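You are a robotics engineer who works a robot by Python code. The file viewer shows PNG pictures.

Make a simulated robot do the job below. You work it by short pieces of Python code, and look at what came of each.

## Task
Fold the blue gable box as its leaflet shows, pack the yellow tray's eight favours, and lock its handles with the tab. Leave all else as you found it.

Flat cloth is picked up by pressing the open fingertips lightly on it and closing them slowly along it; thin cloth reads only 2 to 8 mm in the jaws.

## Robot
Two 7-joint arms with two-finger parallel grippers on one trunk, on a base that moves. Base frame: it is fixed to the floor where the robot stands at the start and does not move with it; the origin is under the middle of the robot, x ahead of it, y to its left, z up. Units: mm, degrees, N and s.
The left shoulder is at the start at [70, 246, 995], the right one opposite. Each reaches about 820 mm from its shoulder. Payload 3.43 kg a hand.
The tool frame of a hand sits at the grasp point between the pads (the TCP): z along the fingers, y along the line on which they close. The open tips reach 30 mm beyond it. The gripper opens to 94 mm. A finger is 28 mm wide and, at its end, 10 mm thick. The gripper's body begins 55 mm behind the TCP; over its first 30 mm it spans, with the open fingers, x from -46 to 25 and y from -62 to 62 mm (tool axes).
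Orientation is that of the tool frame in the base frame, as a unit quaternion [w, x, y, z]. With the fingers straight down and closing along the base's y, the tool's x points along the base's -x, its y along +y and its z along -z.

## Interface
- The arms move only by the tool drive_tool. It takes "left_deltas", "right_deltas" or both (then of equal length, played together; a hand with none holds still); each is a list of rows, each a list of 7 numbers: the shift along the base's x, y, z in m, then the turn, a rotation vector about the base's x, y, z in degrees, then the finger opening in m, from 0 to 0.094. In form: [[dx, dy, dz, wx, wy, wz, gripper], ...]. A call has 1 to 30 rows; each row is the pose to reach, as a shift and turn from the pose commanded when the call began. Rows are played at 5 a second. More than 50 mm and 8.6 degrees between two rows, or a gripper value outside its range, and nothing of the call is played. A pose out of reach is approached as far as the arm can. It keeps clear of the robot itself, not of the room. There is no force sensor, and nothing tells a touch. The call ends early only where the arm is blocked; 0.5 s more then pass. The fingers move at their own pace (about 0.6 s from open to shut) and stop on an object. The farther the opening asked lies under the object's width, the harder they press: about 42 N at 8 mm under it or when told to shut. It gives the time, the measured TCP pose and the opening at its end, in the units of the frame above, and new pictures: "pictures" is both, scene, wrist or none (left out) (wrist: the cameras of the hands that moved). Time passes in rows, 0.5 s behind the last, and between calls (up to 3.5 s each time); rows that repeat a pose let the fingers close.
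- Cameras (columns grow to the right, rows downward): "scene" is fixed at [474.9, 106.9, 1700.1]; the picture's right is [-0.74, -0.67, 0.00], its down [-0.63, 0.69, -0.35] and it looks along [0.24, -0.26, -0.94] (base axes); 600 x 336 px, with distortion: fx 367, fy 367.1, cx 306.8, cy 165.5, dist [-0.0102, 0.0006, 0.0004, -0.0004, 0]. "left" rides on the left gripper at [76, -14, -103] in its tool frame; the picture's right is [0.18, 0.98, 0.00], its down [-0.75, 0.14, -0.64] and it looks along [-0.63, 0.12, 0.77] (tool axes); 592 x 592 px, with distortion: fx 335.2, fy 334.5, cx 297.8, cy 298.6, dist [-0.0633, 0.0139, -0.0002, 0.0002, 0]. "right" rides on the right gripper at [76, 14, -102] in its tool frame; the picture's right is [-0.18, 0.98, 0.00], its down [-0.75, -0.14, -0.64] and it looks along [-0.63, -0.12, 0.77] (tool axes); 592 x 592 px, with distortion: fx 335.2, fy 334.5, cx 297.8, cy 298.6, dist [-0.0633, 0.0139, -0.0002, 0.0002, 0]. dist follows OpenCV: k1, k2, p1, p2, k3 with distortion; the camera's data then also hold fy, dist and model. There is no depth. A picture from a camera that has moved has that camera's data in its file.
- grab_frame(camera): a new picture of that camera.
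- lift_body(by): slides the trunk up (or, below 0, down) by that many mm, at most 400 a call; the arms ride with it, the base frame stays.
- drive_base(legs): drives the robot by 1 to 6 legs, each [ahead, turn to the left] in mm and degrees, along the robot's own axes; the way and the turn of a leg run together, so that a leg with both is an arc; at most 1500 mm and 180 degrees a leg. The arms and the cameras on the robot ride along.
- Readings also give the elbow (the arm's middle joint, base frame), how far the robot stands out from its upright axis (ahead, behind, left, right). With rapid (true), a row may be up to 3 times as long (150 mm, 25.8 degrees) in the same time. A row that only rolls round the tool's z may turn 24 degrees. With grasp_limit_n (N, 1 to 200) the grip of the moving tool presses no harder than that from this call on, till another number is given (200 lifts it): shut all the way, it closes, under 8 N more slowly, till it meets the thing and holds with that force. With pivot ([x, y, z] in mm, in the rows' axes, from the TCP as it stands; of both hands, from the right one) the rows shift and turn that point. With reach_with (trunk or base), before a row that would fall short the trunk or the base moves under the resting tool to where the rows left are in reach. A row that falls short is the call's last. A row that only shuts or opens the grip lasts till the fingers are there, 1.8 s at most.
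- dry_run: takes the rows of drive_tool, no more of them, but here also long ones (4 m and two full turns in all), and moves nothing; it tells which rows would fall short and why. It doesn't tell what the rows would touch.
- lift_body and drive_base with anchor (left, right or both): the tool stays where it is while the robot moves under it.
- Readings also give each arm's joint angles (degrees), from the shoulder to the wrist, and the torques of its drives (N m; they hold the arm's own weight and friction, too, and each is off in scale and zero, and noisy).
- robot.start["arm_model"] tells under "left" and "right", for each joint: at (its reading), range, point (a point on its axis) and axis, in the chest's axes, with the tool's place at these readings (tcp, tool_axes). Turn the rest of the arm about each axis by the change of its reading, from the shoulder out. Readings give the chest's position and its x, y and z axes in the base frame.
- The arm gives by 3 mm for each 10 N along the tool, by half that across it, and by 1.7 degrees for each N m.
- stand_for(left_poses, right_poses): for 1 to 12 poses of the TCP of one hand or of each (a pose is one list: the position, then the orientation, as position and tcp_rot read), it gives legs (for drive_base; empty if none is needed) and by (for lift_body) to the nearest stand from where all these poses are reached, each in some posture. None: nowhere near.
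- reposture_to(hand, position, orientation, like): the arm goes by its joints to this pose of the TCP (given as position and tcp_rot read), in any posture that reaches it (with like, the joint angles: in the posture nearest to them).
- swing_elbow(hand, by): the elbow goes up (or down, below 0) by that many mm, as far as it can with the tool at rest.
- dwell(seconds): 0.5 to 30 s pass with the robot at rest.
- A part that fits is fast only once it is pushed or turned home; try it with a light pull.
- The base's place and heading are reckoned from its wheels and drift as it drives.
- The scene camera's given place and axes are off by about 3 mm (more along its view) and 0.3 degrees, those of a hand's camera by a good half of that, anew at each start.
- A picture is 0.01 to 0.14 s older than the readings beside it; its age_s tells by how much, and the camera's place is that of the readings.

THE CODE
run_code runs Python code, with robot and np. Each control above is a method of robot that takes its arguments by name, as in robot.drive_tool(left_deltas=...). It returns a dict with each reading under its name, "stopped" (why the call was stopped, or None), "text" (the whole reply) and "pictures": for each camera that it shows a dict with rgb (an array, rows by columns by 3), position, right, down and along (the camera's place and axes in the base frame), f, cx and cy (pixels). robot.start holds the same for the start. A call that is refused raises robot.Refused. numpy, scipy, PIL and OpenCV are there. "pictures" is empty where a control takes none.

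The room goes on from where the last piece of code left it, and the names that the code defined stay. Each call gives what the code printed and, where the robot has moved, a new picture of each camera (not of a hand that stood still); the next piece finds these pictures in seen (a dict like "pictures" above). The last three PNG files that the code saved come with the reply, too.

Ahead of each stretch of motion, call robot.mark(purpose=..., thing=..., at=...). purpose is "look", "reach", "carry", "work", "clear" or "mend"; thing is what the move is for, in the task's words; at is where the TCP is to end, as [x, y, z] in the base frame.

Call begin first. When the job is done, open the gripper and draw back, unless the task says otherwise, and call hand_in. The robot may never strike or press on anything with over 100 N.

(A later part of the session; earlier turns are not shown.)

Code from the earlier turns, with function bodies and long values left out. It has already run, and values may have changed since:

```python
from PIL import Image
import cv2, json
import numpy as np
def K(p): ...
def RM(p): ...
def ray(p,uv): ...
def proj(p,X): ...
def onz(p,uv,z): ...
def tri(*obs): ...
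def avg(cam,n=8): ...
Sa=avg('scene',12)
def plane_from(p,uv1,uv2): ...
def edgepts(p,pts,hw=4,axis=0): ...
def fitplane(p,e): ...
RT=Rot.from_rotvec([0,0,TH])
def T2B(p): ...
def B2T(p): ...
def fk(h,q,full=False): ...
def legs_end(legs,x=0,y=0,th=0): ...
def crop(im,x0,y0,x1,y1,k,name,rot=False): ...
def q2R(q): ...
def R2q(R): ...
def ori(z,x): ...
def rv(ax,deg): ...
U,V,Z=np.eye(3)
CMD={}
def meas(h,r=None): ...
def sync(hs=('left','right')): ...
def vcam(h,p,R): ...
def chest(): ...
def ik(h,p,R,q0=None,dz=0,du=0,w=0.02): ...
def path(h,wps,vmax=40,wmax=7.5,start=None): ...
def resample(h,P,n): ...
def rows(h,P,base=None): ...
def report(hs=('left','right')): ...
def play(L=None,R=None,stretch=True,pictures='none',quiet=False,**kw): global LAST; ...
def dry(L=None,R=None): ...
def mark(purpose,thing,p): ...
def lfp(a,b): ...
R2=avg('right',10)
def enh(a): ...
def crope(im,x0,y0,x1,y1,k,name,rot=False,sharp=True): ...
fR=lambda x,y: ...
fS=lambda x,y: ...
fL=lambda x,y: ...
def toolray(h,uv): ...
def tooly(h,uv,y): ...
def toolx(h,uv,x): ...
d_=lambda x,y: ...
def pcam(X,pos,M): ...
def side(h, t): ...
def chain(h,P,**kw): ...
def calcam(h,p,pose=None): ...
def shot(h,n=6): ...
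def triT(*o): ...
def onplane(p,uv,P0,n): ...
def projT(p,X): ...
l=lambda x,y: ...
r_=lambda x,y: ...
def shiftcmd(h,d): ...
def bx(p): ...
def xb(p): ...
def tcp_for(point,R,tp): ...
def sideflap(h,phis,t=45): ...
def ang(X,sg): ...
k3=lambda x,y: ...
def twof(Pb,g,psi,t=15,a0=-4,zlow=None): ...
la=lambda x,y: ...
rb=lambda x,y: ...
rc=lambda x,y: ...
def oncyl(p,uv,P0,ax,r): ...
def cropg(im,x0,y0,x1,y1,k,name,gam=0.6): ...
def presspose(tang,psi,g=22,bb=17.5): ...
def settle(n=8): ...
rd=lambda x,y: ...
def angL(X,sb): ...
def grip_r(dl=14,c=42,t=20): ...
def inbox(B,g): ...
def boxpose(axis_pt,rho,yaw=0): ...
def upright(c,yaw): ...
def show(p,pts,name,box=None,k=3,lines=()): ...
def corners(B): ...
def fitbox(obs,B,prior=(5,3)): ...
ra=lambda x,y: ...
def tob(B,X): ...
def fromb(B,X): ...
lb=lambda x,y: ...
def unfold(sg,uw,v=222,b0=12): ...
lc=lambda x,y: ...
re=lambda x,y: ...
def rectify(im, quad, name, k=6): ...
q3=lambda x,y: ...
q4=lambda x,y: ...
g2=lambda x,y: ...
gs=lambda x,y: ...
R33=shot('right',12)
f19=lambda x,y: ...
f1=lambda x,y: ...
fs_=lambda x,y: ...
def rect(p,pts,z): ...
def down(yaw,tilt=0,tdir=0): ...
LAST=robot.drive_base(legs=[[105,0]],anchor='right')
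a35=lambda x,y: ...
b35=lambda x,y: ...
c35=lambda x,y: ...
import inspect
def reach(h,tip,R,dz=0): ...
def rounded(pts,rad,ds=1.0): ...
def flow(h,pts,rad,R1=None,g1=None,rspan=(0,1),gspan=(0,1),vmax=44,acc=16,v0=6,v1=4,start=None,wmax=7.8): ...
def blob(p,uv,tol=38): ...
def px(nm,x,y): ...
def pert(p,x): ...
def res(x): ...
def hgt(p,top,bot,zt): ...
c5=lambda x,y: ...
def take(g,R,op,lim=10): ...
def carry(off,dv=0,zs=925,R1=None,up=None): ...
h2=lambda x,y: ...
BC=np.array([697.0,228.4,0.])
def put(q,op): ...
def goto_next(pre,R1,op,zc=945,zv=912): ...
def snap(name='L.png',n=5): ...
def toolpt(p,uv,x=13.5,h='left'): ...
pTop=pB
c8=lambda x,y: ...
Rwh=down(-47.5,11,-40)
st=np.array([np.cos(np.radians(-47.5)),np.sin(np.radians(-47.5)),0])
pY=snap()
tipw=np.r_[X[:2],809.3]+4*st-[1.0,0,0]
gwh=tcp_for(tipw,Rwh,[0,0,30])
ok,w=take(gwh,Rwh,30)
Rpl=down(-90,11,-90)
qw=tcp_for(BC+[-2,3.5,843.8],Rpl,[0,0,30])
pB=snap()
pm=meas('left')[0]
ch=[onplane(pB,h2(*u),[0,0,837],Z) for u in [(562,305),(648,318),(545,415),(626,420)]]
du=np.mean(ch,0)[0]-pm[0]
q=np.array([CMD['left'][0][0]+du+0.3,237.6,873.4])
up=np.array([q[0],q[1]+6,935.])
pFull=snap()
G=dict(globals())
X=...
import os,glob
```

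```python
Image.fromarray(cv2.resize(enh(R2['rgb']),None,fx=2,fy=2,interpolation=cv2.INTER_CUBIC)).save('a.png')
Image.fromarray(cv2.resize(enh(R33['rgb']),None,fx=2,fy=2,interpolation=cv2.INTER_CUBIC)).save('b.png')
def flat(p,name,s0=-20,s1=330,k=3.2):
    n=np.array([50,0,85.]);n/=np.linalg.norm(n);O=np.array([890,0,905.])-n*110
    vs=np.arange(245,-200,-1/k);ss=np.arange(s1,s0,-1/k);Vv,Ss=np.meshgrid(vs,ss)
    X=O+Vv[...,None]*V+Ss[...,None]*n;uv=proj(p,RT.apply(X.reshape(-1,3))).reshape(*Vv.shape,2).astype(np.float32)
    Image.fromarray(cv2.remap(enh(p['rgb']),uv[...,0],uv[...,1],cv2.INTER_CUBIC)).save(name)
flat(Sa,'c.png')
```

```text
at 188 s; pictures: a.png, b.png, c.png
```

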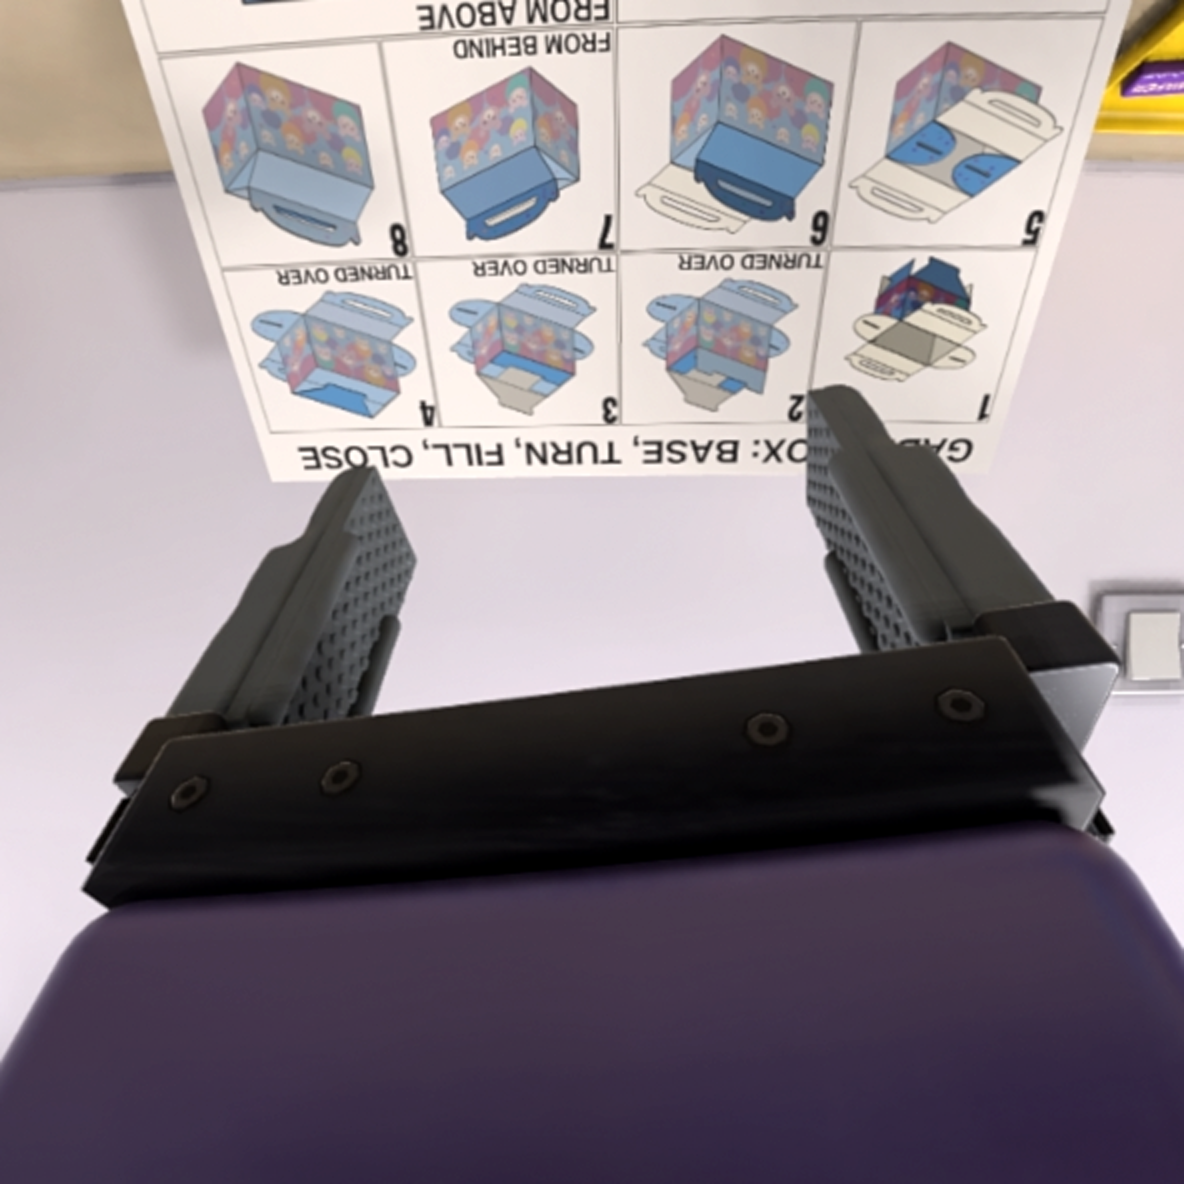

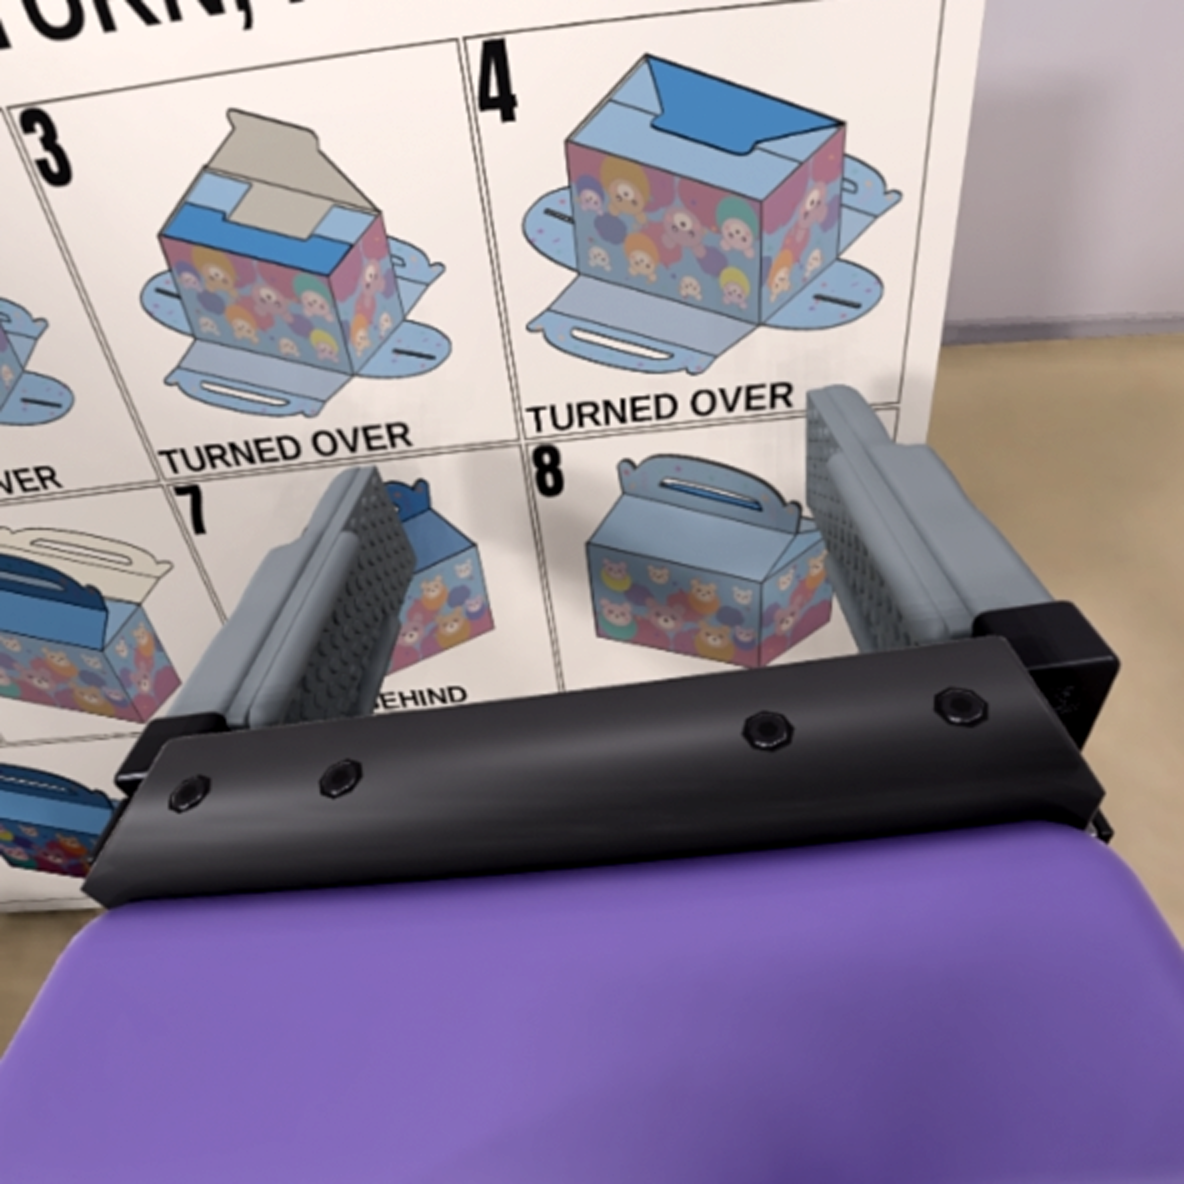

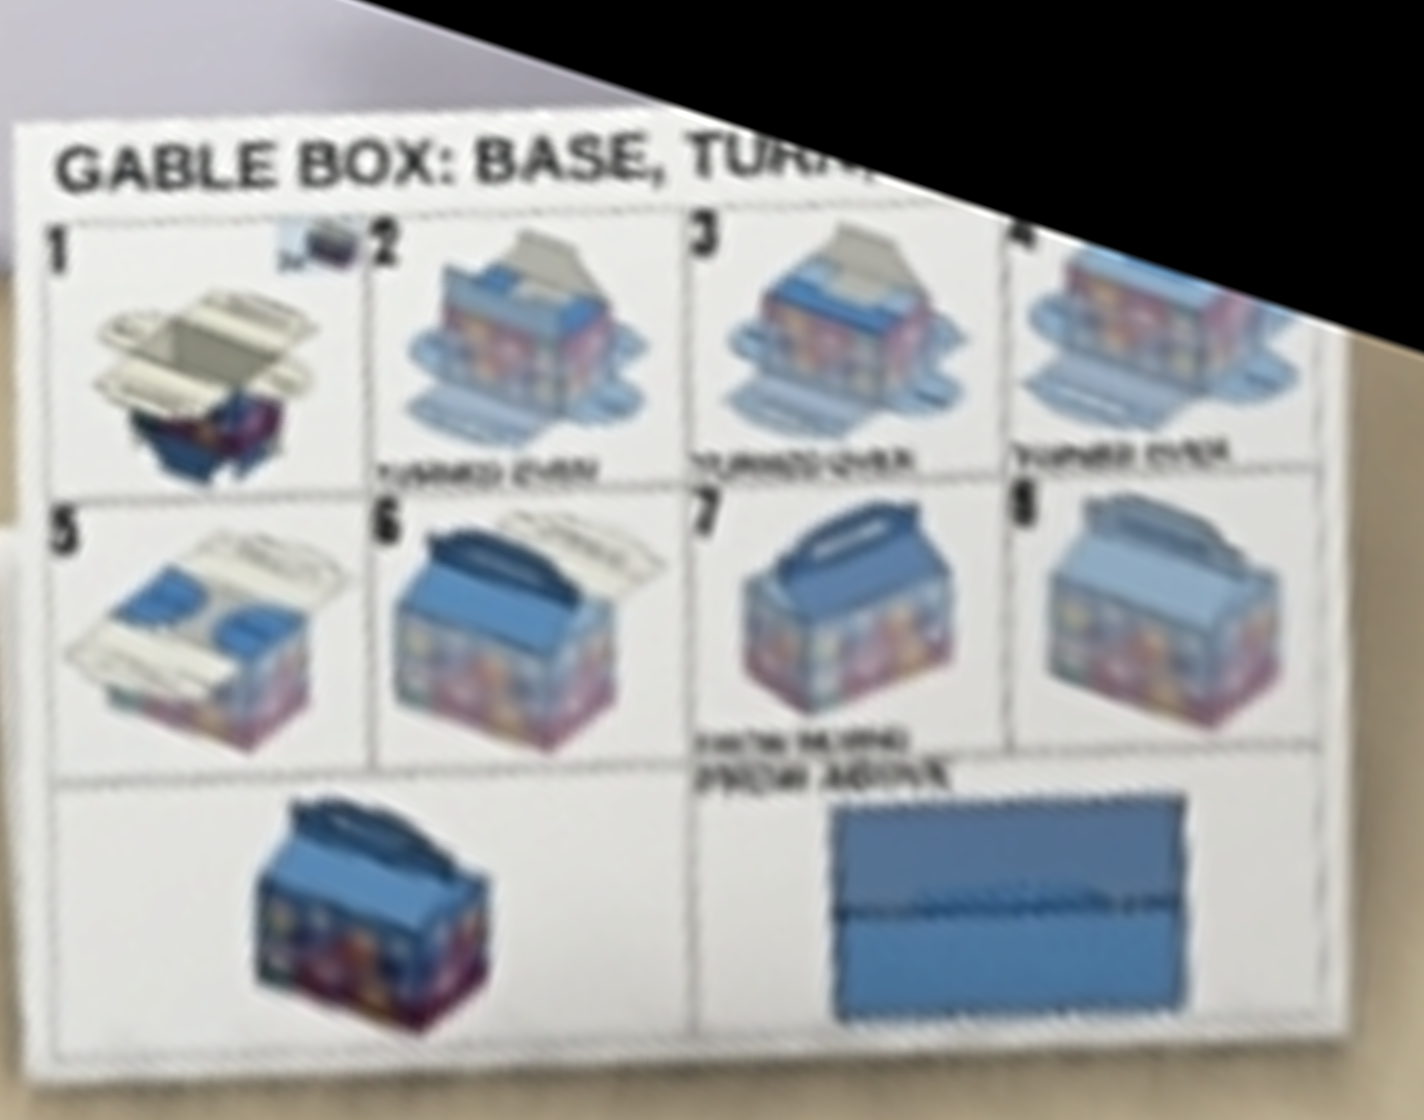

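```python
pR=shot('right',8)
crope(pR['rgb'],110,0,400,225,5,'a.png')
print('left rim',rect(pFull,[h2(336,254),h2(905,363),h2(777,574),h2(364,512)],878))
print('right rim',rect(pR,[h2(331,205),h2(581,63),h2(672,150),h2(396,307)],878),meas('right')[0])
print('near slot end',triT((pFull,h2(171,367)),(pR,h2(267,316))),triT((pFull,h2(303,394)),(pR,h2(333,270))))
print('far slot end',triT((pFull,h2(980,504)),(pR,h2(715,64))),triT((pFull,h2(874,491)),(pR,h2(648,93))))
```

```text
left rim (array([699. , 229.2, 878. ]), np.float64(127.9), np.float64(76.3), np.float64(179.8))
right rim (array([699.3, 228. , 878. ]), np.float64(127.8), np.float64(75.3), np.float64(0.8)) [641.2  20.6 949.8]
near slot end (array([588.2, 229. , 873.6]), [0.1, 0.1]) (array([622. , 228.9, 876.4]), [0.3, 0.3])
far slot end (array([809.5, 229. , 874.6]), [0.4, 0.4]) (array([775.4, 228.9, 877.4]), [0.3, 0.3])
at 188 s; pictures: a.png
```

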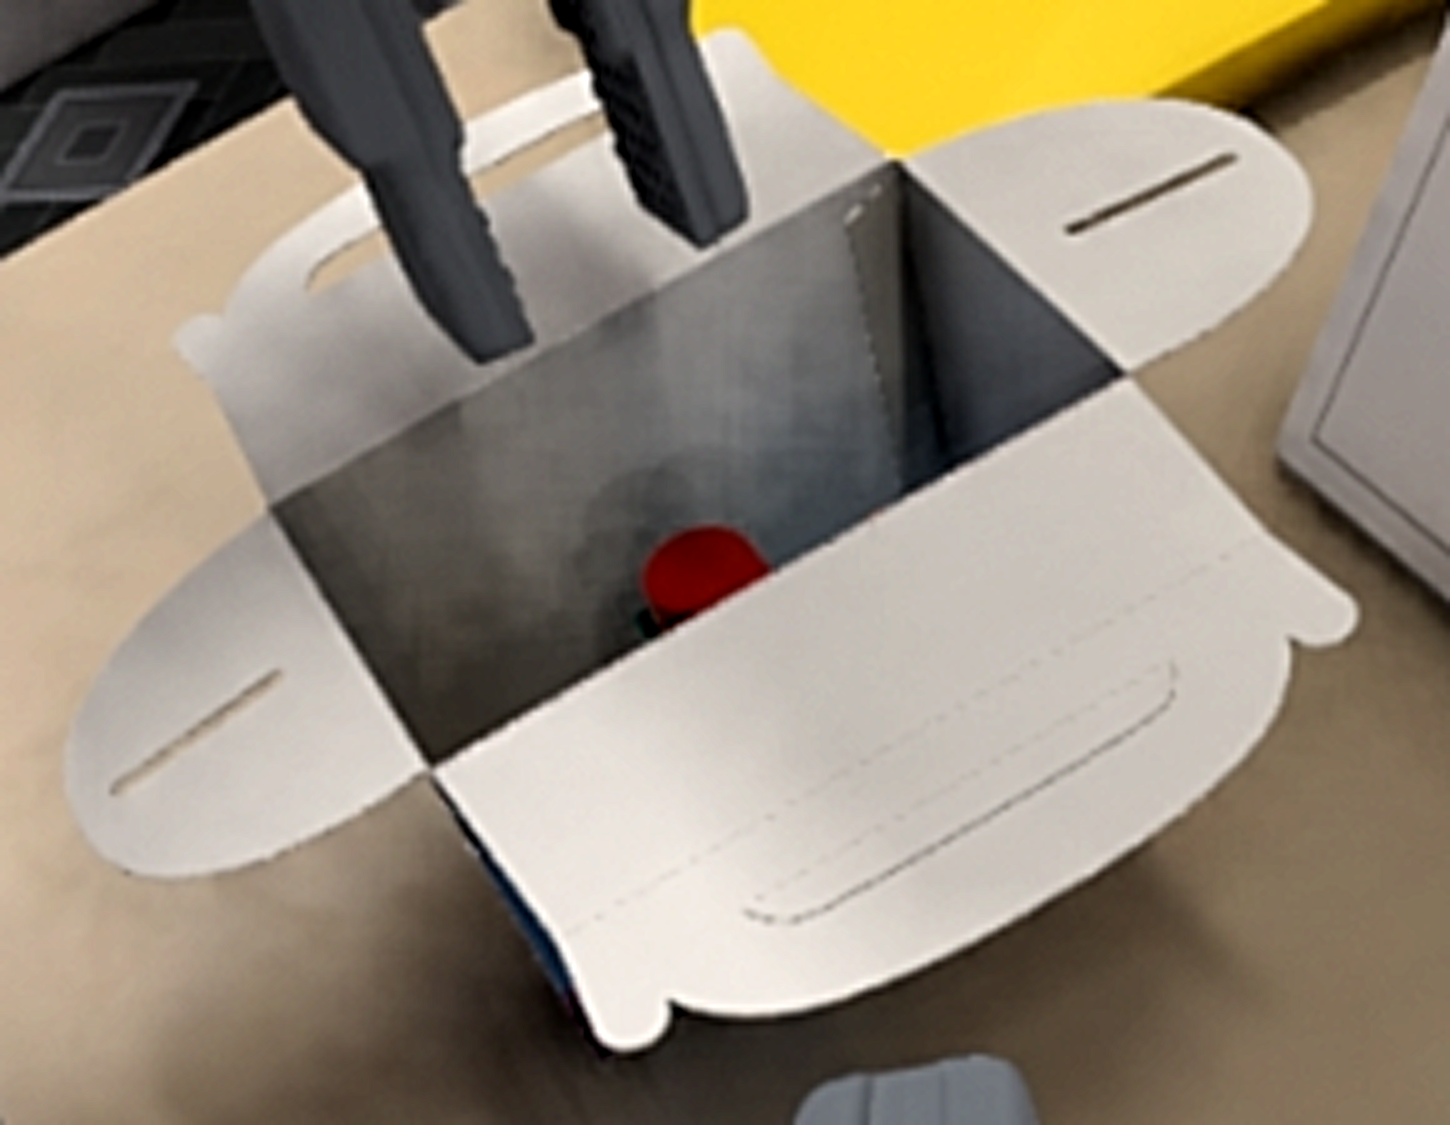

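```python
BX=np.array([699.2,228.8,878.])
a5=lambda x,y:(110+(x+.5)/5-.5,(y+.5)/5-.5)
# near round flap outline
n=rv(V,-5).apply(Z);n=np.array([-np.sin(np.radians(5)),0,np.cos(np.radians(5))])
for u in [(272,510),(200,565),(130,640),(80,705),(66,770),(90,840),(170,878),(270,858),(350,820),(428,772)]:
    X=onplane(pR,a5(*u),BX-[63.8,0,0],n)-BX;print('round r %.1f v %.1f'%(np.hypot(X[0]+63.8,X[2]),X[1]))
# tab roof: triangulate crease end and ear with the view from above
for nm,a,b in [('crease near',(565,935),(216,94)),('ear near',(622,1052),(92,80)),('notch near',(672,1002),(126,132)),('tab base near',(748,910),(178,230)),('tab base far',(1172,660),(230,521)),('notch far',(1290,637),(215,563))]:
    X,e=triT((pR,a5(*a)),(pTop,h2(*b)));print(nm,(X-BX).round(1),e)
for nm,a,b in [('hole notch near',(222,320),(1079,323)),('hole ear near',(182,330),(1116,283)),('hole corner',(305,288),(1008,385))]:
    X,e=triT((pR,a5(*a)),(pTop,h2(*b)));print(nm,(X-BX).round(1),e)
```

```text
round r 1.1 v 37.5
round r 16.9 v 36.4
round r 34.1 v 30.5
round r 47.1 v 23.9
round r 54.1 v 12.0
round r 55.3 v -6.1
round r 45.9 v -24.5
round r 29.9 v -33.9
round r 15.9 v -37.0
round r 1.5 v -38.0
crease near [-60.5 -80.2  -0.8] [0.1, 0.1]
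ear near [ -60.7 -103.    -1.7] [1.7, 1.7]
notch near [-52.  -99.2  -2.6] [0.6, 0.6]
tab base near [-35.8 -92.2  -2. ] [0.5, 0.5]
tab base far [ 36.2 -92.2  -0.8] [0.2, 0.2]
notch far [ 52. -99.  -1.] [0.2, 0.2]
hole notch near [-52.8 100.5  -2.4] [1.4, 1.4]
hole ear near [-61.3 103.6  -2.5] [0.5, 0.5]
hole corner [-37.   90.2   0.8] [1.1, 1.1]
at 188 s; pictures: none, as the robot has not moved
```

```python
def boxpts(x,y,z,d=2.0):
    ax=[np.linspace(a,b,max(2,int(abs(b-a)/d)+1)) for a,b in (x,y,z)];Gd=np.stack(np.meshgrid(*ax,indexing='ij'),-1)
    m=np.zeros(Gd.shape[:3],bool);m[[0,-1]]=1;m[:,[0,-1]]=1;m[:,:,[0,-1]]=1;return Gd[m]
def gripts(op,h='left',d=1.5):
    F=[]
    for s in (1,-1):
        f=boxpts((-13.5,13.5),(0,10),(2,30),d);k=(f[:,1]>6)&(f[:,2]>26);v=f[k][:,1:]-[6,26];nn=np.linalg.norm(v,axis=1,keepdims=True);f[np.nonzero(k)[0],1:]=[6,26]+v*np.minimum(1,4/nn)
        f=np.vstack([f,boxpts((-13.5,13.5),(0,14),(-42,2),d),boxpts((-13.5,13.5),(0,15.5),(-55,-42),3)]);f[:,1]=s*(f[:,1]+op/2);F.append(f)
    yy=max(52,op/2+16);cy=-14 if h=='left' else 14
    Bd=np.vstack([boxpts((-25,25),(-yy,yy),(-85,-55),4),boxpts((-46,-25),(-30,30),(-85,-55),4),boxpts((-46,46),(-46,46),(-200,-85),6),boxpts((55,100),(cy-24,cy+24),(-135,-92),5)])
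    return np.vstack(F),Bd
wr=lambda r:np.interp(r,[0,16,30,34,46,50,54,56],[38,37,33.5,31.5,24.5,19,10,0])
def round_angle(X,sg):
    du=-(X[:,0]*sg-63.8);r=np.hypot(du,X[:,2]);ph=np.degrees(np.arctan2(du,X[:,2]));k=(r<56)&(np.abs(X[:,1])<wr(r))
    if not k.any(): return None
    i=np.argmax(np.where(k,ph,-999));return ph[i],r[i],X[i,1]
from scipy.spatial import cKDTree
def sheet(o,e1,l1,e2,l2,d=2): return (np.array(o,float)+np.linspace(0,l1,int(l1/d)+1)[:,None,None]*np.array(e1,float)+np.linspace(0,l2,int(l2/d)+1)[None,:,None]*np.array(e2,float)).reshape(-1,3)
walls=np.vstack([sheet([-63.8,s*38.6,-77],U,127.6,Z,77) for s in (1,-1)]+[sheet([s*63.8,-38.6,-77],V,77.2,Z,77) for s in (1,-1)])
roofs=np.vstack([sheet([-63,s*38.6,-1],U,126,s*V,66) for s in (1,-1)]+[sheet([-48,s*104,-2],U,96,s*V,15) for s in (1,-1)])
stuff=np.vstack([boxpts((-13,9),(-27,17),(-41,-26)),boxpts((-15,9),(-23,23),(-53,-41)),boxpts((-59,-23),(-18,18),(-65,-48.5)),boxpts((14,44),(-25,25),(-62,-52))])
leaf=sheet(np.array([835,-187,812])-BX,V,424,np.array([50,0,85])/98.6,320,5)
TR={k:cKDTree(v) for k,v in dict(walls=walls,roofs=roofs,stuff=stuff,leaf=leaf).items()}
def clear(X,keys): return {k:round(float(TR[k].query(X)[0].min()),1) for k in keys}
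def orbit(h):
    sg=1 if h=='left' else -1   # left hand: far flap from +v; right hand: near flap from -v
    W=[(44,50,-22),(44,36,-29),(44,28,-32),(44,28,-22),(43,28,-8),(39,27,6),(31,24,19),(19,18,29),(4,12,36),(-12,7,38),(-27,4,33),(-38,3,22),(-43,3,9),(-43,3,-4),(-39,3,-13),(-35,3,-19),(-33,3,-22)]
    return [np.array([sg*(63.8+a),sg*b,c]) for a,b,c in W]
Fg,Bd=gripts(0)
R=side('left',45)
for t in orbit('left'):
    X=t+R.apply(Fg-[0,0,30]);Y=t+R.apply(Bd-[0,0,30]);a=round_angle(X,1)
    print(t,None if a is None else np.round(a,1),clear(np.vstack([X,Y]),TR),'min v of body',Y[:,1].min().round())
for h in ('left','right'):
    for dz in (0,70):
        q=None;out=[]
        for t in orbit(h)[::2]:
            R=side(h,45);q,e=ik(h,tcp_for(BX+t,R,[0,0,30]),R,q,dz=dz);out.append((round(e,1),int(q[3])))
        print(h,dz,out,q.round())
```

```text
[107.8  50.  -22. ] None {'walls': 34.3, 'roofs': 25.3, 'stuff': 68.0, 'leaf': 55.2} min v of body 66.0
[107.8  36.  -29. ] [-116.8   38.2   28.7] {'walls': 31.0, 'roofs': 17.1, 'stuff': 60.3, 'leaf': 44.8} min v of body 52.0
[107.8  28.  -32. ] [-106.9   35.5   30.6] {'walls': 30.0, 'roofs': 11.5, 'stuff': 57.3, 'leaf': 39.9} min v of body 44.0
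[107.8  28.  -22. ] [-90.6  34.   30.6] {'walls': 30.4, 'roofs': 21.5, 'stuff': 60.2, 'leaf': 44.3} min v of body 44.0
[106.8  28.   -8. ] [-69.2  35.3  29.5] {'walls': 32.6, 'roofs': 29.5, 'stuff': 65.8, 'leaf': 51.5} min v of body 44.0
[102.8  27.    6. ] [-48.7  38.6  27.4] {'walls': 29.0, 'roofs': 29.8, 'stuff': 71.3, 'leaf': 60.4} min v of body 43.0
[94.8 24.  19. ] [-28.6  43.8  24.4] {'walls': 24.1, 'roofs': 25.5, 'stuff': 75.7, 'leaf': 71.4} min v of body 40.0
[82.8 18.  29. ] [-10.5  49.3  18.4] {'walls': 22.7, 'roofs': 26.0, 'stuff': 78.2, 'leaf': 84.2} min v of body 34.0
[67.8 12.  36. ] [11.6 29.3 23.8] {'walls': 26.5, 'roofs': 32.3, 'stuff': 73.2, 'leaf': 99.2} min v of body 28.0
[51.8  7.  38. ] [35.7 36.7 17.9] {'walls': 29.0, 'roofs': 36.8, 'stuff': 64.9, 'leaf': 113.3} min v of body 23.0
[36.8  4.  33. ] [55.9 43.3 14.4] {'walls': 30.3, 'roofs': 35.0, 'stuff': 53.6, 'leaf': 123.5} min v of body 20.0
[25.8  3.  22. ] [74.4 47.8 12.9] {'walls': 27.2, 'roofs': 27.9, 'stuff': 39.8, 'leaf': 127.3} min v of body 19.0
[20.8  3.   9. ] [90.8 38.  12.5] {'walls': 18.0, 'roofs': 18.8, 'stuff': 26.0, 'leaf': 125.0} min v of body 19.0
[20.8  3.  -4. ] [110.6  37.4  12.9] {'walls': 8.8, 'roofs': 9.6, 'stuff': 13.4, 'leaf': 118.6} min v of body 19.0
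[ 24.8   3.  -13. ] [125.7  37.2  13.4] {'walls': 2.5, 'roofs': 3.2, 'stuff': 8.0, 'leaf': 111.1} min v of body 19.0
[ 28.8   3.  -19. ] [136.7  37.3  13.9] {'walls': 0.3, 'roofs': 0.8, 'stuff': 9.9, 'leaf': 105.1} min v of body 19.0
[ 30.8   3.  -22. ] [142.   38.3  13.9] {'walls': 0.8, 'roofs': 0.3, 'stuff': 11.8, 'leaf': 102.1} min v of body 19.0
left 0 [(0.0, 101), (0.0, 99), (0.0, 102), (0.0, 107), (0.0, 113), (0.0, 119), (0.0, 120), (0.0, 117), (0.0, 115)] [ 110.   24.   37.  116. -159.    7. -120.]
left 70 [(0.0, 93), (0.0, 90), (0.0, 94), (0.0, 100), (0.0, 107), (0.0, 113), (0.0, 113), (0.0, 109), (0.0, 107)] [  96.   24.   39.  107. -160.    5. -127.]
right 0 [(0.1, 143), (0.0, 142), (4.4, 143), (8.8, 143), (0.0, 143), (0.0, 136), (0.0, 131), (0.0, 130), (0.0, 130)] [ 43.  61. 104. 130. -90. -49. 160.]
right 70 [(0.1, 133), (0.0, 130), (0.0, 134), (0.0, 137), (0.0, 135), (0.0, 129), (0.0, 123), (0.0, 121), (0.0, 120)] [ 26.  55. 112. 121. -94. -49. 151.]
at 188 s; pictures: none, as the robot has not moved
```

```python
RLf=down(-90,41,-90);RRf=side('right',41)
Wf=[(44,50,-24),(44,36,-32),(44,28,-35),(44,28,-23),(43,28,-9),(39,27,5),(31,24,18),(19,18,27),(4,11,32),(-11,5,33),(-24,2,28),(-33,0,19),(-38,0,8),(-38,0,-3),(-35,0,-11),(-32,0,-16),(-30.5,0,-17.5)]
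def orbit(h,W=None):
    sg=1 if h=='left' else -1
    return [np.array([sg*(63.8+a),sg*b,c]) for a,b,c in (W or Wf)]
MOD={h:gripts(0,h) for h in ('left','right')}
def cloud(h,t,R,op=0):
    F,B=MOD[h] if op==0 else gripts(op,h);return t+R.apply(F-[0,0,30]),t+R.apply(B-[0,0,30])
for tl,tr in zip(orbit('left'),orbit('right')):
    XL,YL=cloud('left',tl,RLf);XR,YR=cloud('right',tr,RRf);aL=round_angle(XL,1);aR=round_angle(XR,-1)
    print(tl,np.round(aL or 0,0),np.round(aR or 0,0),list(clear(np.vstack([XL,YL]),TR).values()),list(clear(np.vstack([XR,YR]),TR).values()),'hands',cKDTree(np.vstack([XL,YL])).query(np.vstack([XR,YR]))[0].min().round(),'low',(YL[:,2].min()+878).round())
for h,R in (('left',RLf),('right',RRf)):
    for dz in (0,70):
        q=None;out=[]
        for t in orbit(h)[::2]:
            q,e=ik(h,tcp_for(BX+t,R,[0,0,30]),R,q,dz=dz);out.append((round(e,1),int(q[3]),int(q[5])))
        print(h,dz,out,q.round())
```

```text
[107.8  50.  -24. ] 0 0 [34.3, 27.5, 67.2, 53.6] [34.3, 27.5, 57.0, 211.6] hands 200.0 low 880.0
[107.8  36.  -32. ] [-121.   40.   28.] [-121.   40.  -28.] [30.5, 17.8, 59.5, 42.9] [30.5, 17.8, 47.3, 208.3] hands 181.0 low 872.0
[107.8  28.  -35. ] [-110.   36.   30.] [-110.   36.  -30.] [30.0, 13.8, 56.8, 38.2] [30.0, 13.8, 43.6, 207.2] hands 171.0 low 869.0
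[107.8  28.  -23. ] [-88.  34.  31.] [-88.  34. -31.] [30.2, 25.8, 60.3, 43.8] [30.2, 23.5, 48.2, 212.0] hands 171.0 low 881.0
[106.8  28.   -9. ] [-67.  36.  30.] [-67.  36. -30.] [32.3, 30.1, 65.8, 51.1] [32.3, 30.1, 54.3, 217.5] hands 169.0 low 895.0
[102.8  27.    5. ] [-47.  39.  28.] [-47.  39. -28.] [29.0, 29.8, 71.2, 60.3] [29.0, 29.8, 60.8, 221.1] hands 162.0 low 909.0
[94.8 24.  18. ] [-28.  45.  25.] [-28.  45. -25.] [24.0, 25.3, 75.6, 71.5] [24.0, 25.3, 66.5, 220.8] hands 147.0 low 922.0
[82.8 18.  27. ] [-10.  50.  19.] [-10.  50. -19.] [21.6, 24.8, 77.1, 83.7] [21.6, 24.8, 69.6, 215.0] hands 122.0 low 931.0
[67.8 11.  32. ] [13. 26. 23.] [ 13.  26. -23.] [23.2, 29.8, 70.9, 97.5] [23.2, 29.8, 67.9, 204.6] hands 94.0 low 936.0
[52.8  5.  33. ] [39. 33. 16.] [ 39.  33. -16.] [24.6, 34.4, 61.9, 110.2] [24.6, 34.4, 59.7, 192.2] hands 72.0 low 937.0
[39.8  2.  28. ] [59. 38. 13.] [ 59.  38. -13.] [25.1, 33.1, 50.9, 118.7] [25.1, 33.1, 49.3, 178.4] hands 55.0 low 932.0
[30.8  0.  19. ] [76. 41. 10.] [ 76.  41. -10.] [26.3, 28.8, 39.1, 121.8] [26.3, 28.8, 37.8, 166.1] hands 37.0 low 923.0
[25.8  0.   8. ] [91. 31. 10.] [ 91.  31. -10.] [20.9, 21.5, 27.0, 120.5] [20.9, 21.5, 25.9, 156.2] hands 29.0 low 912.0
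[25.8  0.  -3. ] [111.  32.  11.] [111.  32. -11.] [13.7, 14.3, 17.0, 115.0] [13.7, 14.3, 15.3, 150.6] hands 29.0 low 901.0
[ 28.8   0.  -11. ] [126.  32.  11.] [126.  32. -11.] [8.4, 9.1, 12.9, 108.6] [8.4, 9.1, 9.9, 149.2] hands 34.0 low 893.0
[ 31.8   0.  -16. ] [136.  33.  11.] [136.  33. -11.] [5.1, 5.8, 13.4, 103.7] [5.1, 5.8, 9.6, 149.2] hands 39.0 low 888.0
[ 33.3   0.  -17.5] [140.  33.  11.] [140.  33. -11.] [4.2, 4.9, 14.6, 101.8] [4.2, 4.9, 10.6, 149.8] hands 42.0 low 887.0
left 0 [(0.0, 102, -41), (0.0, 99, -38), (0.0, 102, -40), (0.0, 107, -41), (0.0, 113, -38), (0.0, 118, -35), (0.0, 119, -32), (0.0, 117, -30), (0.0, 115, -30)] [ 89.  39.  63. 116. -80. -31. -14.]
left 70 [(0.0, 93, -37), (0.0, 91, -35), (0.0, 95, -36), (0.0, 100, -36), (0.0, 107, -33), (0.0, 112, -30), (0.0, 112, -27), (0.0, 109, -25), (0.0, 107, -25)] [ 79.  36.  63. 108. -85. -26. -19.]
right 0 [(3.3, 143, -47), (0.0, 142, -50), (7.6, 143, -51), (11.1, 143, -53), (1.8, 142, -7), (0.0, 137, -12), (0.0, 132, -12), (0.0, 131, -9), (0.1, 131, -17)] [105.  46.  42. 132. -94. -18. 172.]
right 70 [(0.1, 134, -43), (0.0, 131, -46), (0.0, 136, -48), (0.0, 138, -53), (0.0, 135, -58), (0.0, 130, -60), (0.0, 125, -59), (0.0, 122, -57), (0.0, 122, -56)] [ 25.  53. 115. 123. -99. -56. 159.]
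at 188 s; pictures: none, as the robot has not moved
```

```python
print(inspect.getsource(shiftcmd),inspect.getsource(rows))
def nudge(h,d): p,R,g=CMD[h];CMD[h]=(p+np.array(d,float),R,g)
nudge('left',[1.8,0,-0.4])
mark('reach','round end flaps',tcp_for(BX+orbit('right')[2],RRf,[0,0,30]))
r=robot.lift_body(by=min(70,LAST['trunk travel left (down, up)'][1]-1),anchor='both');LAST=r;print(r['text'])
for h in ('left','right'): print(h,meas(h)[0]-CMD[h][0],np.degrees((meas(h)[1]*CMD[h][1].inv()).as_rotvec()))
```

```text
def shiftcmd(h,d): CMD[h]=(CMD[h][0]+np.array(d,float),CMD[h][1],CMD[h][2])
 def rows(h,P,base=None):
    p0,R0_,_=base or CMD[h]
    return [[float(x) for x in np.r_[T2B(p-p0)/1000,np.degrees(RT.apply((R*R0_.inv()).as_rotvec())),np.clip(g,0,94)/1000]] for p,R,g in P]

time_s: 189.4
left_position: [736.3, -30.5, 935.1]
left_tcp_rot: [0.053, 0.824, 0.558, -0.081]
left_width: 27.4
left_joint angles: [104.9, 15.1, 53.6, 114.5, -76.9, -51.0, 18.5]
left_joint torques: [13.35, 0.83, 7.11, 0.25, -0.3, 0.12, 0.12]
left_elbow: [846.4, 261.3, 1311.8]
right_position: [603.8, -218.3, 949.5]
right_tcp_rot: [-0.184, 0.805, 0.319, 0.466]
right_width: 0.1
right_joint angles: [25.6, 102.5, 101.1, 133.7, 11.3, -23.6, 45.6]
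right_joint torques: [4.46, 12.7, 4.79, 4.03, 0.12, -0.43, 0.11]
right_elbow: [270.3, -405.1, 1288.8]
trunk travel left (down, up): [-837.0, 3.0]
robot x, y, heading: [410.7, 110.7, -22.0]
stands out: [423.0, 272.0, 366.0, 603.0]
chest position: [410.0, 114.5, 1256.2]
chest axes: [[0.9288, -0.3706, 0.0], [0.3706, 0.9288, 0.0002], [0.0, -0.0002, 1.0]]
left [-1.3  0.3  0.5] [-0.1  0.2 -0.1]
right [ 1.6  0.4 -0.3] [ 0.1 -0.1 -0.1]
at 189 s; pictures: scene
```

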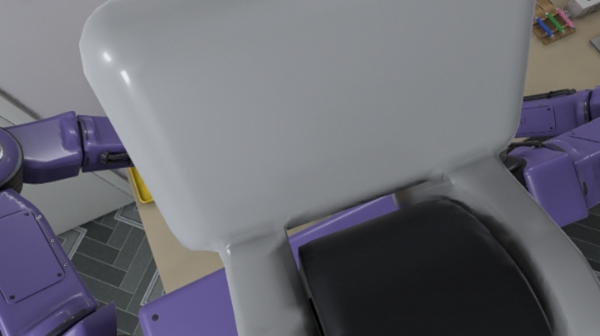

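```python
nudge('right',[1.2,0.5,0]);nudge('left',[-0.5,0,0])
TIP=np.array([0,0,30.])
def T(t,R): return tcp_for(BX+np.array(t,float),R,TIP)
oL,oR=orbit('left'),orbit('right')
PL=flow('left',[T([108,96,36],RLf),T(oL[1],RLf),T(oL[2],RLf)],[(70,40),(6,5)],RLf,0,rspan=(0,-65),gspan=(0,.5),vmax=36)
PR=flow('right',[T([-108,-96,36],RRf),T(oR[1],RRf),T(oR[2],RRf)],[(50,40),(6,5)],RRf,0,rspan=(0,-65),vmax=36)
def check(h,P,keys=None,extra=None):
    out=[]
    for p,R,g in P:
        X,Y=cloud(h,p-BX+R.apply(TIP),R,g);out.append(min(clear(np.vstack([X,Y]),keys or TR).values()))
    return out
rf=np.array([[s*(63.8+r*np.cos(.08)),v,-r*np.sin(.08)] for s in (1,-1) for r in np.arange(0,56,1.5) for v in np.arange(-wr(r),wr(r)+.1,1.5)]);TR['round']=cKDTree(rf)
print(check('left',PL),check('right',PR));dry(L=PL+[(T(t,RLf),RLf,0) for t in oL[3:]],R=PR+[(T(t,RRf),RRf,0) for t in oR[3:]])
if min(check('left',PL)+check('right',PR))>4:
    mark('reach','round end flaps',T(oL[2],RLf))
    play(L=PL,R=PR,grasp_limit_n=200)
def both(n=5):
    a=shot('left',n);b=shot('right',n)
    for p,nm in ((a,'L.png'),(b,'R.png')): Image.fromarray(cv2.resize(enh(p['rgb']),None,fx=2,fy=2,interpolation=cv2.INTER_CUBIC)).save(nm)
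    return a,b
qL,qR=both()
```

```text
[26.0, 25.4, 25.7, 25.6, 30.4, 34.5, 28.9, 9.9, 8.9, 4.1] [75.8, 61.8, 51.6, 41.6, 36.6, 25.5, 8.9, 8.0, 3.7]
left 24 every row is in reach
right 23 every row is in reach
at 189 s; pictures: scene, L.png, R.png
```

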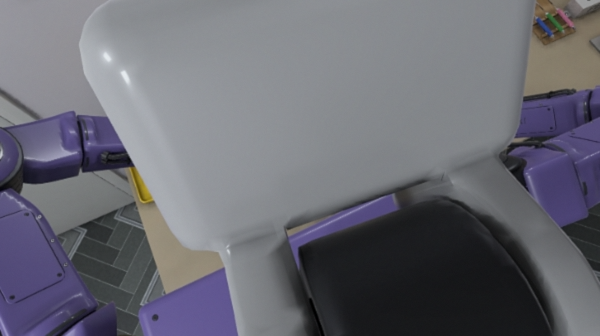

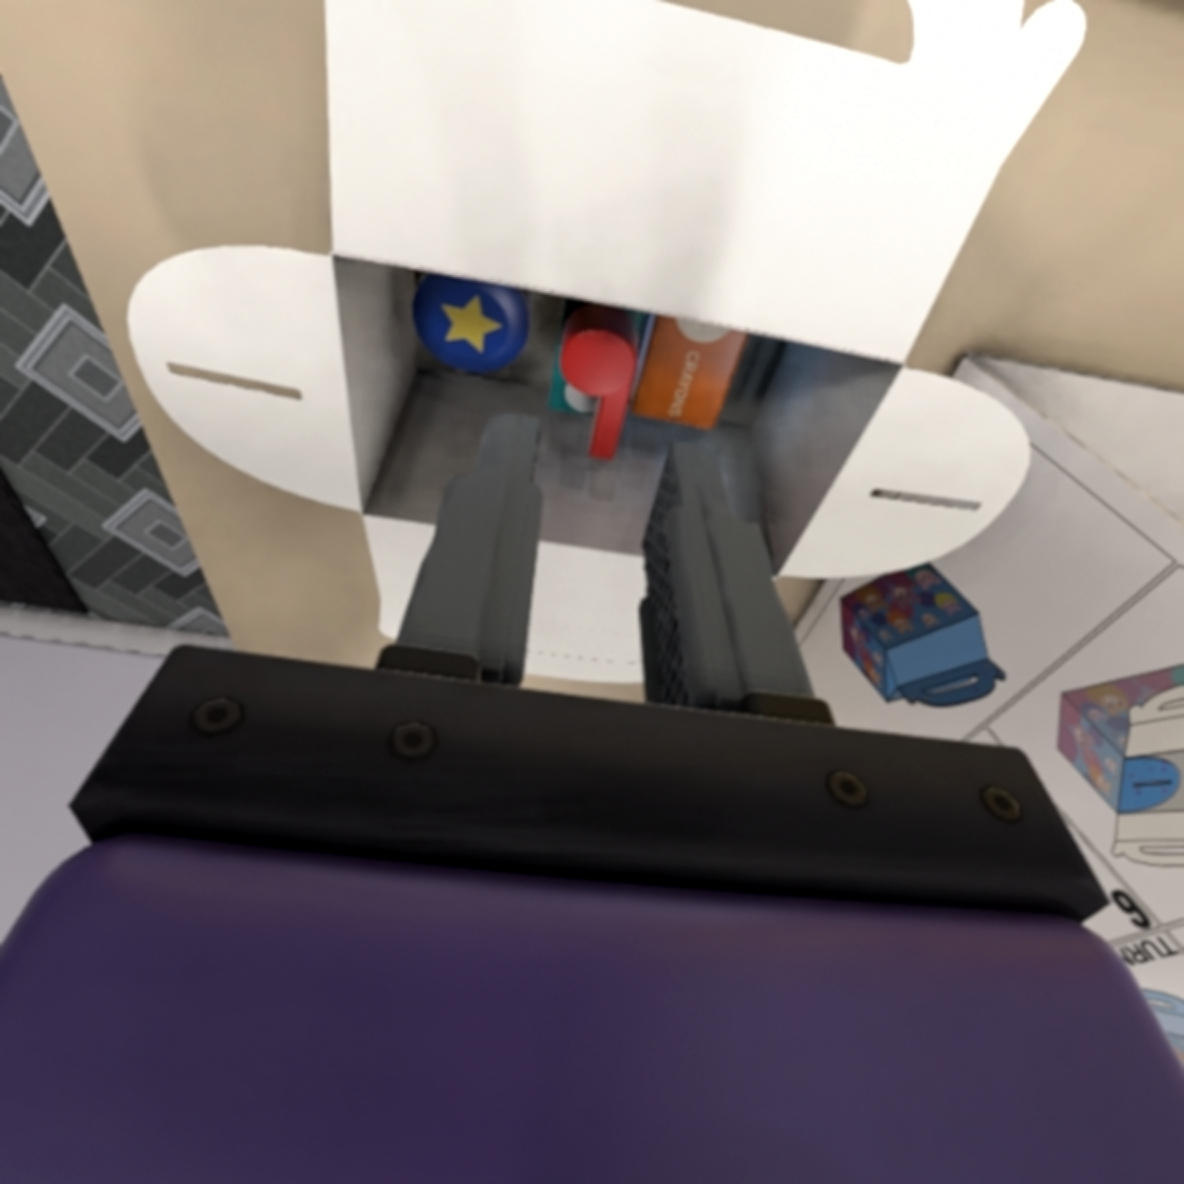

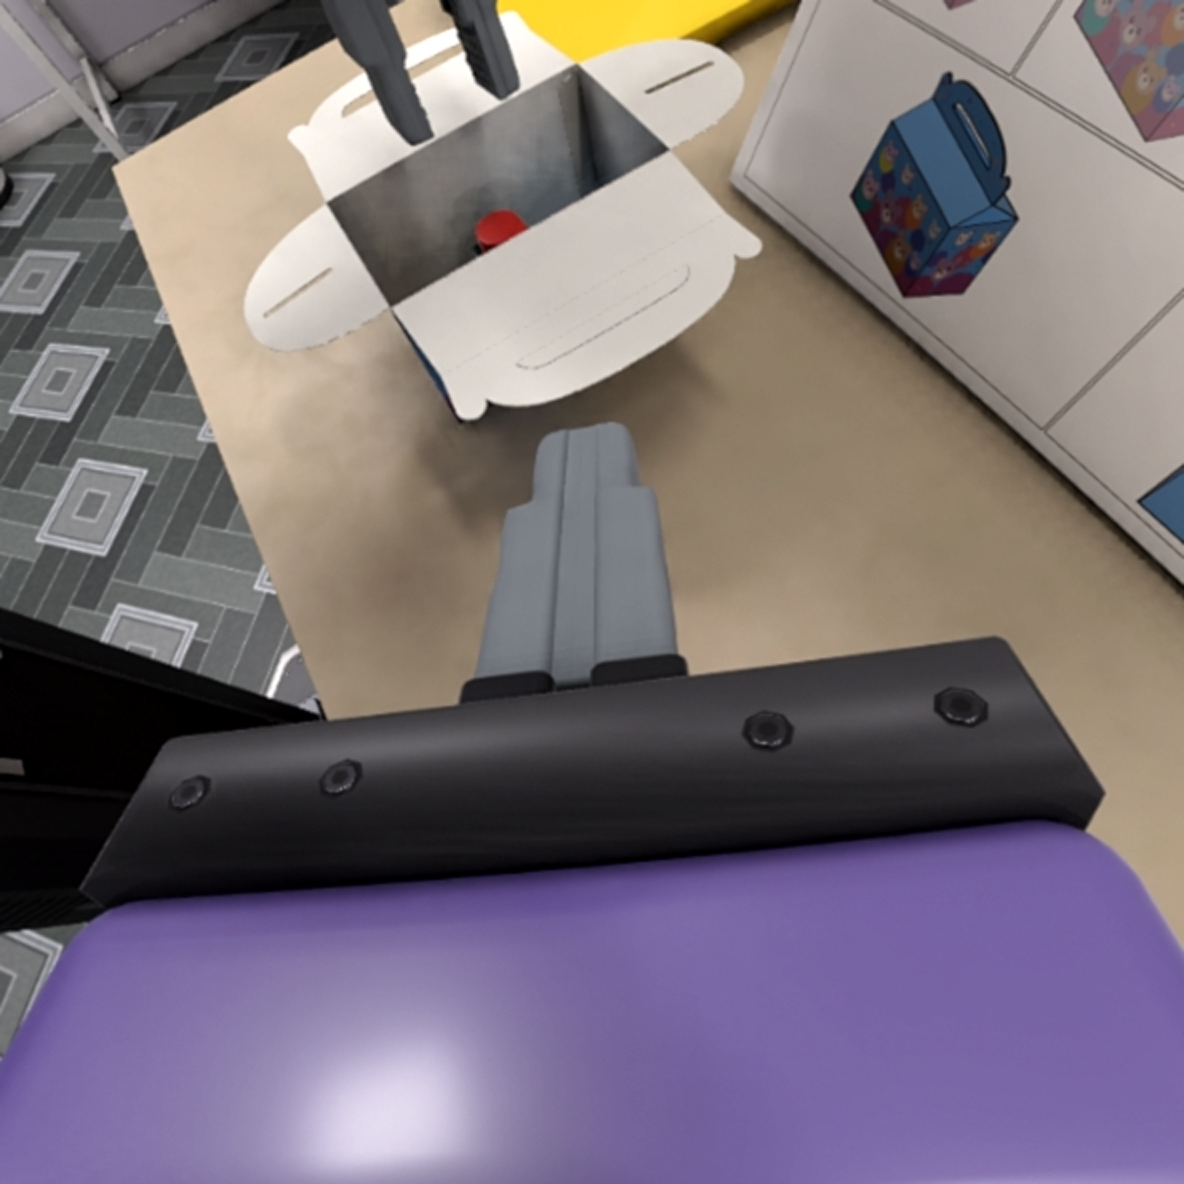

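```python
mark('reach','round end flaps',T(oL[2],RLf))
play(L=PL,R=PR,grasp_limit_n=200)
qL,qR=both()
```

```text
t 191.9 chest z 1256.8
left at [806.7 275.6 864.7] err [-0.3 -0.9 -0.9] rot err [-0.3 -0.1 -0.3] w 0.2 q [75.9, 34.1, 66.8, 90.9, -55.5, -32.0, -50.0]
right at [591.8 183.  864.6] err [ 0.4  1.9 -1. ] rot err [ 0.2 -0.2  0. ] w 0.1 q [2.6, 60.1, 125.0, 131.9, -109.0, -51.6, 155.0]
at 192 s; pictures: scene, right, left, L.png, R.png
```

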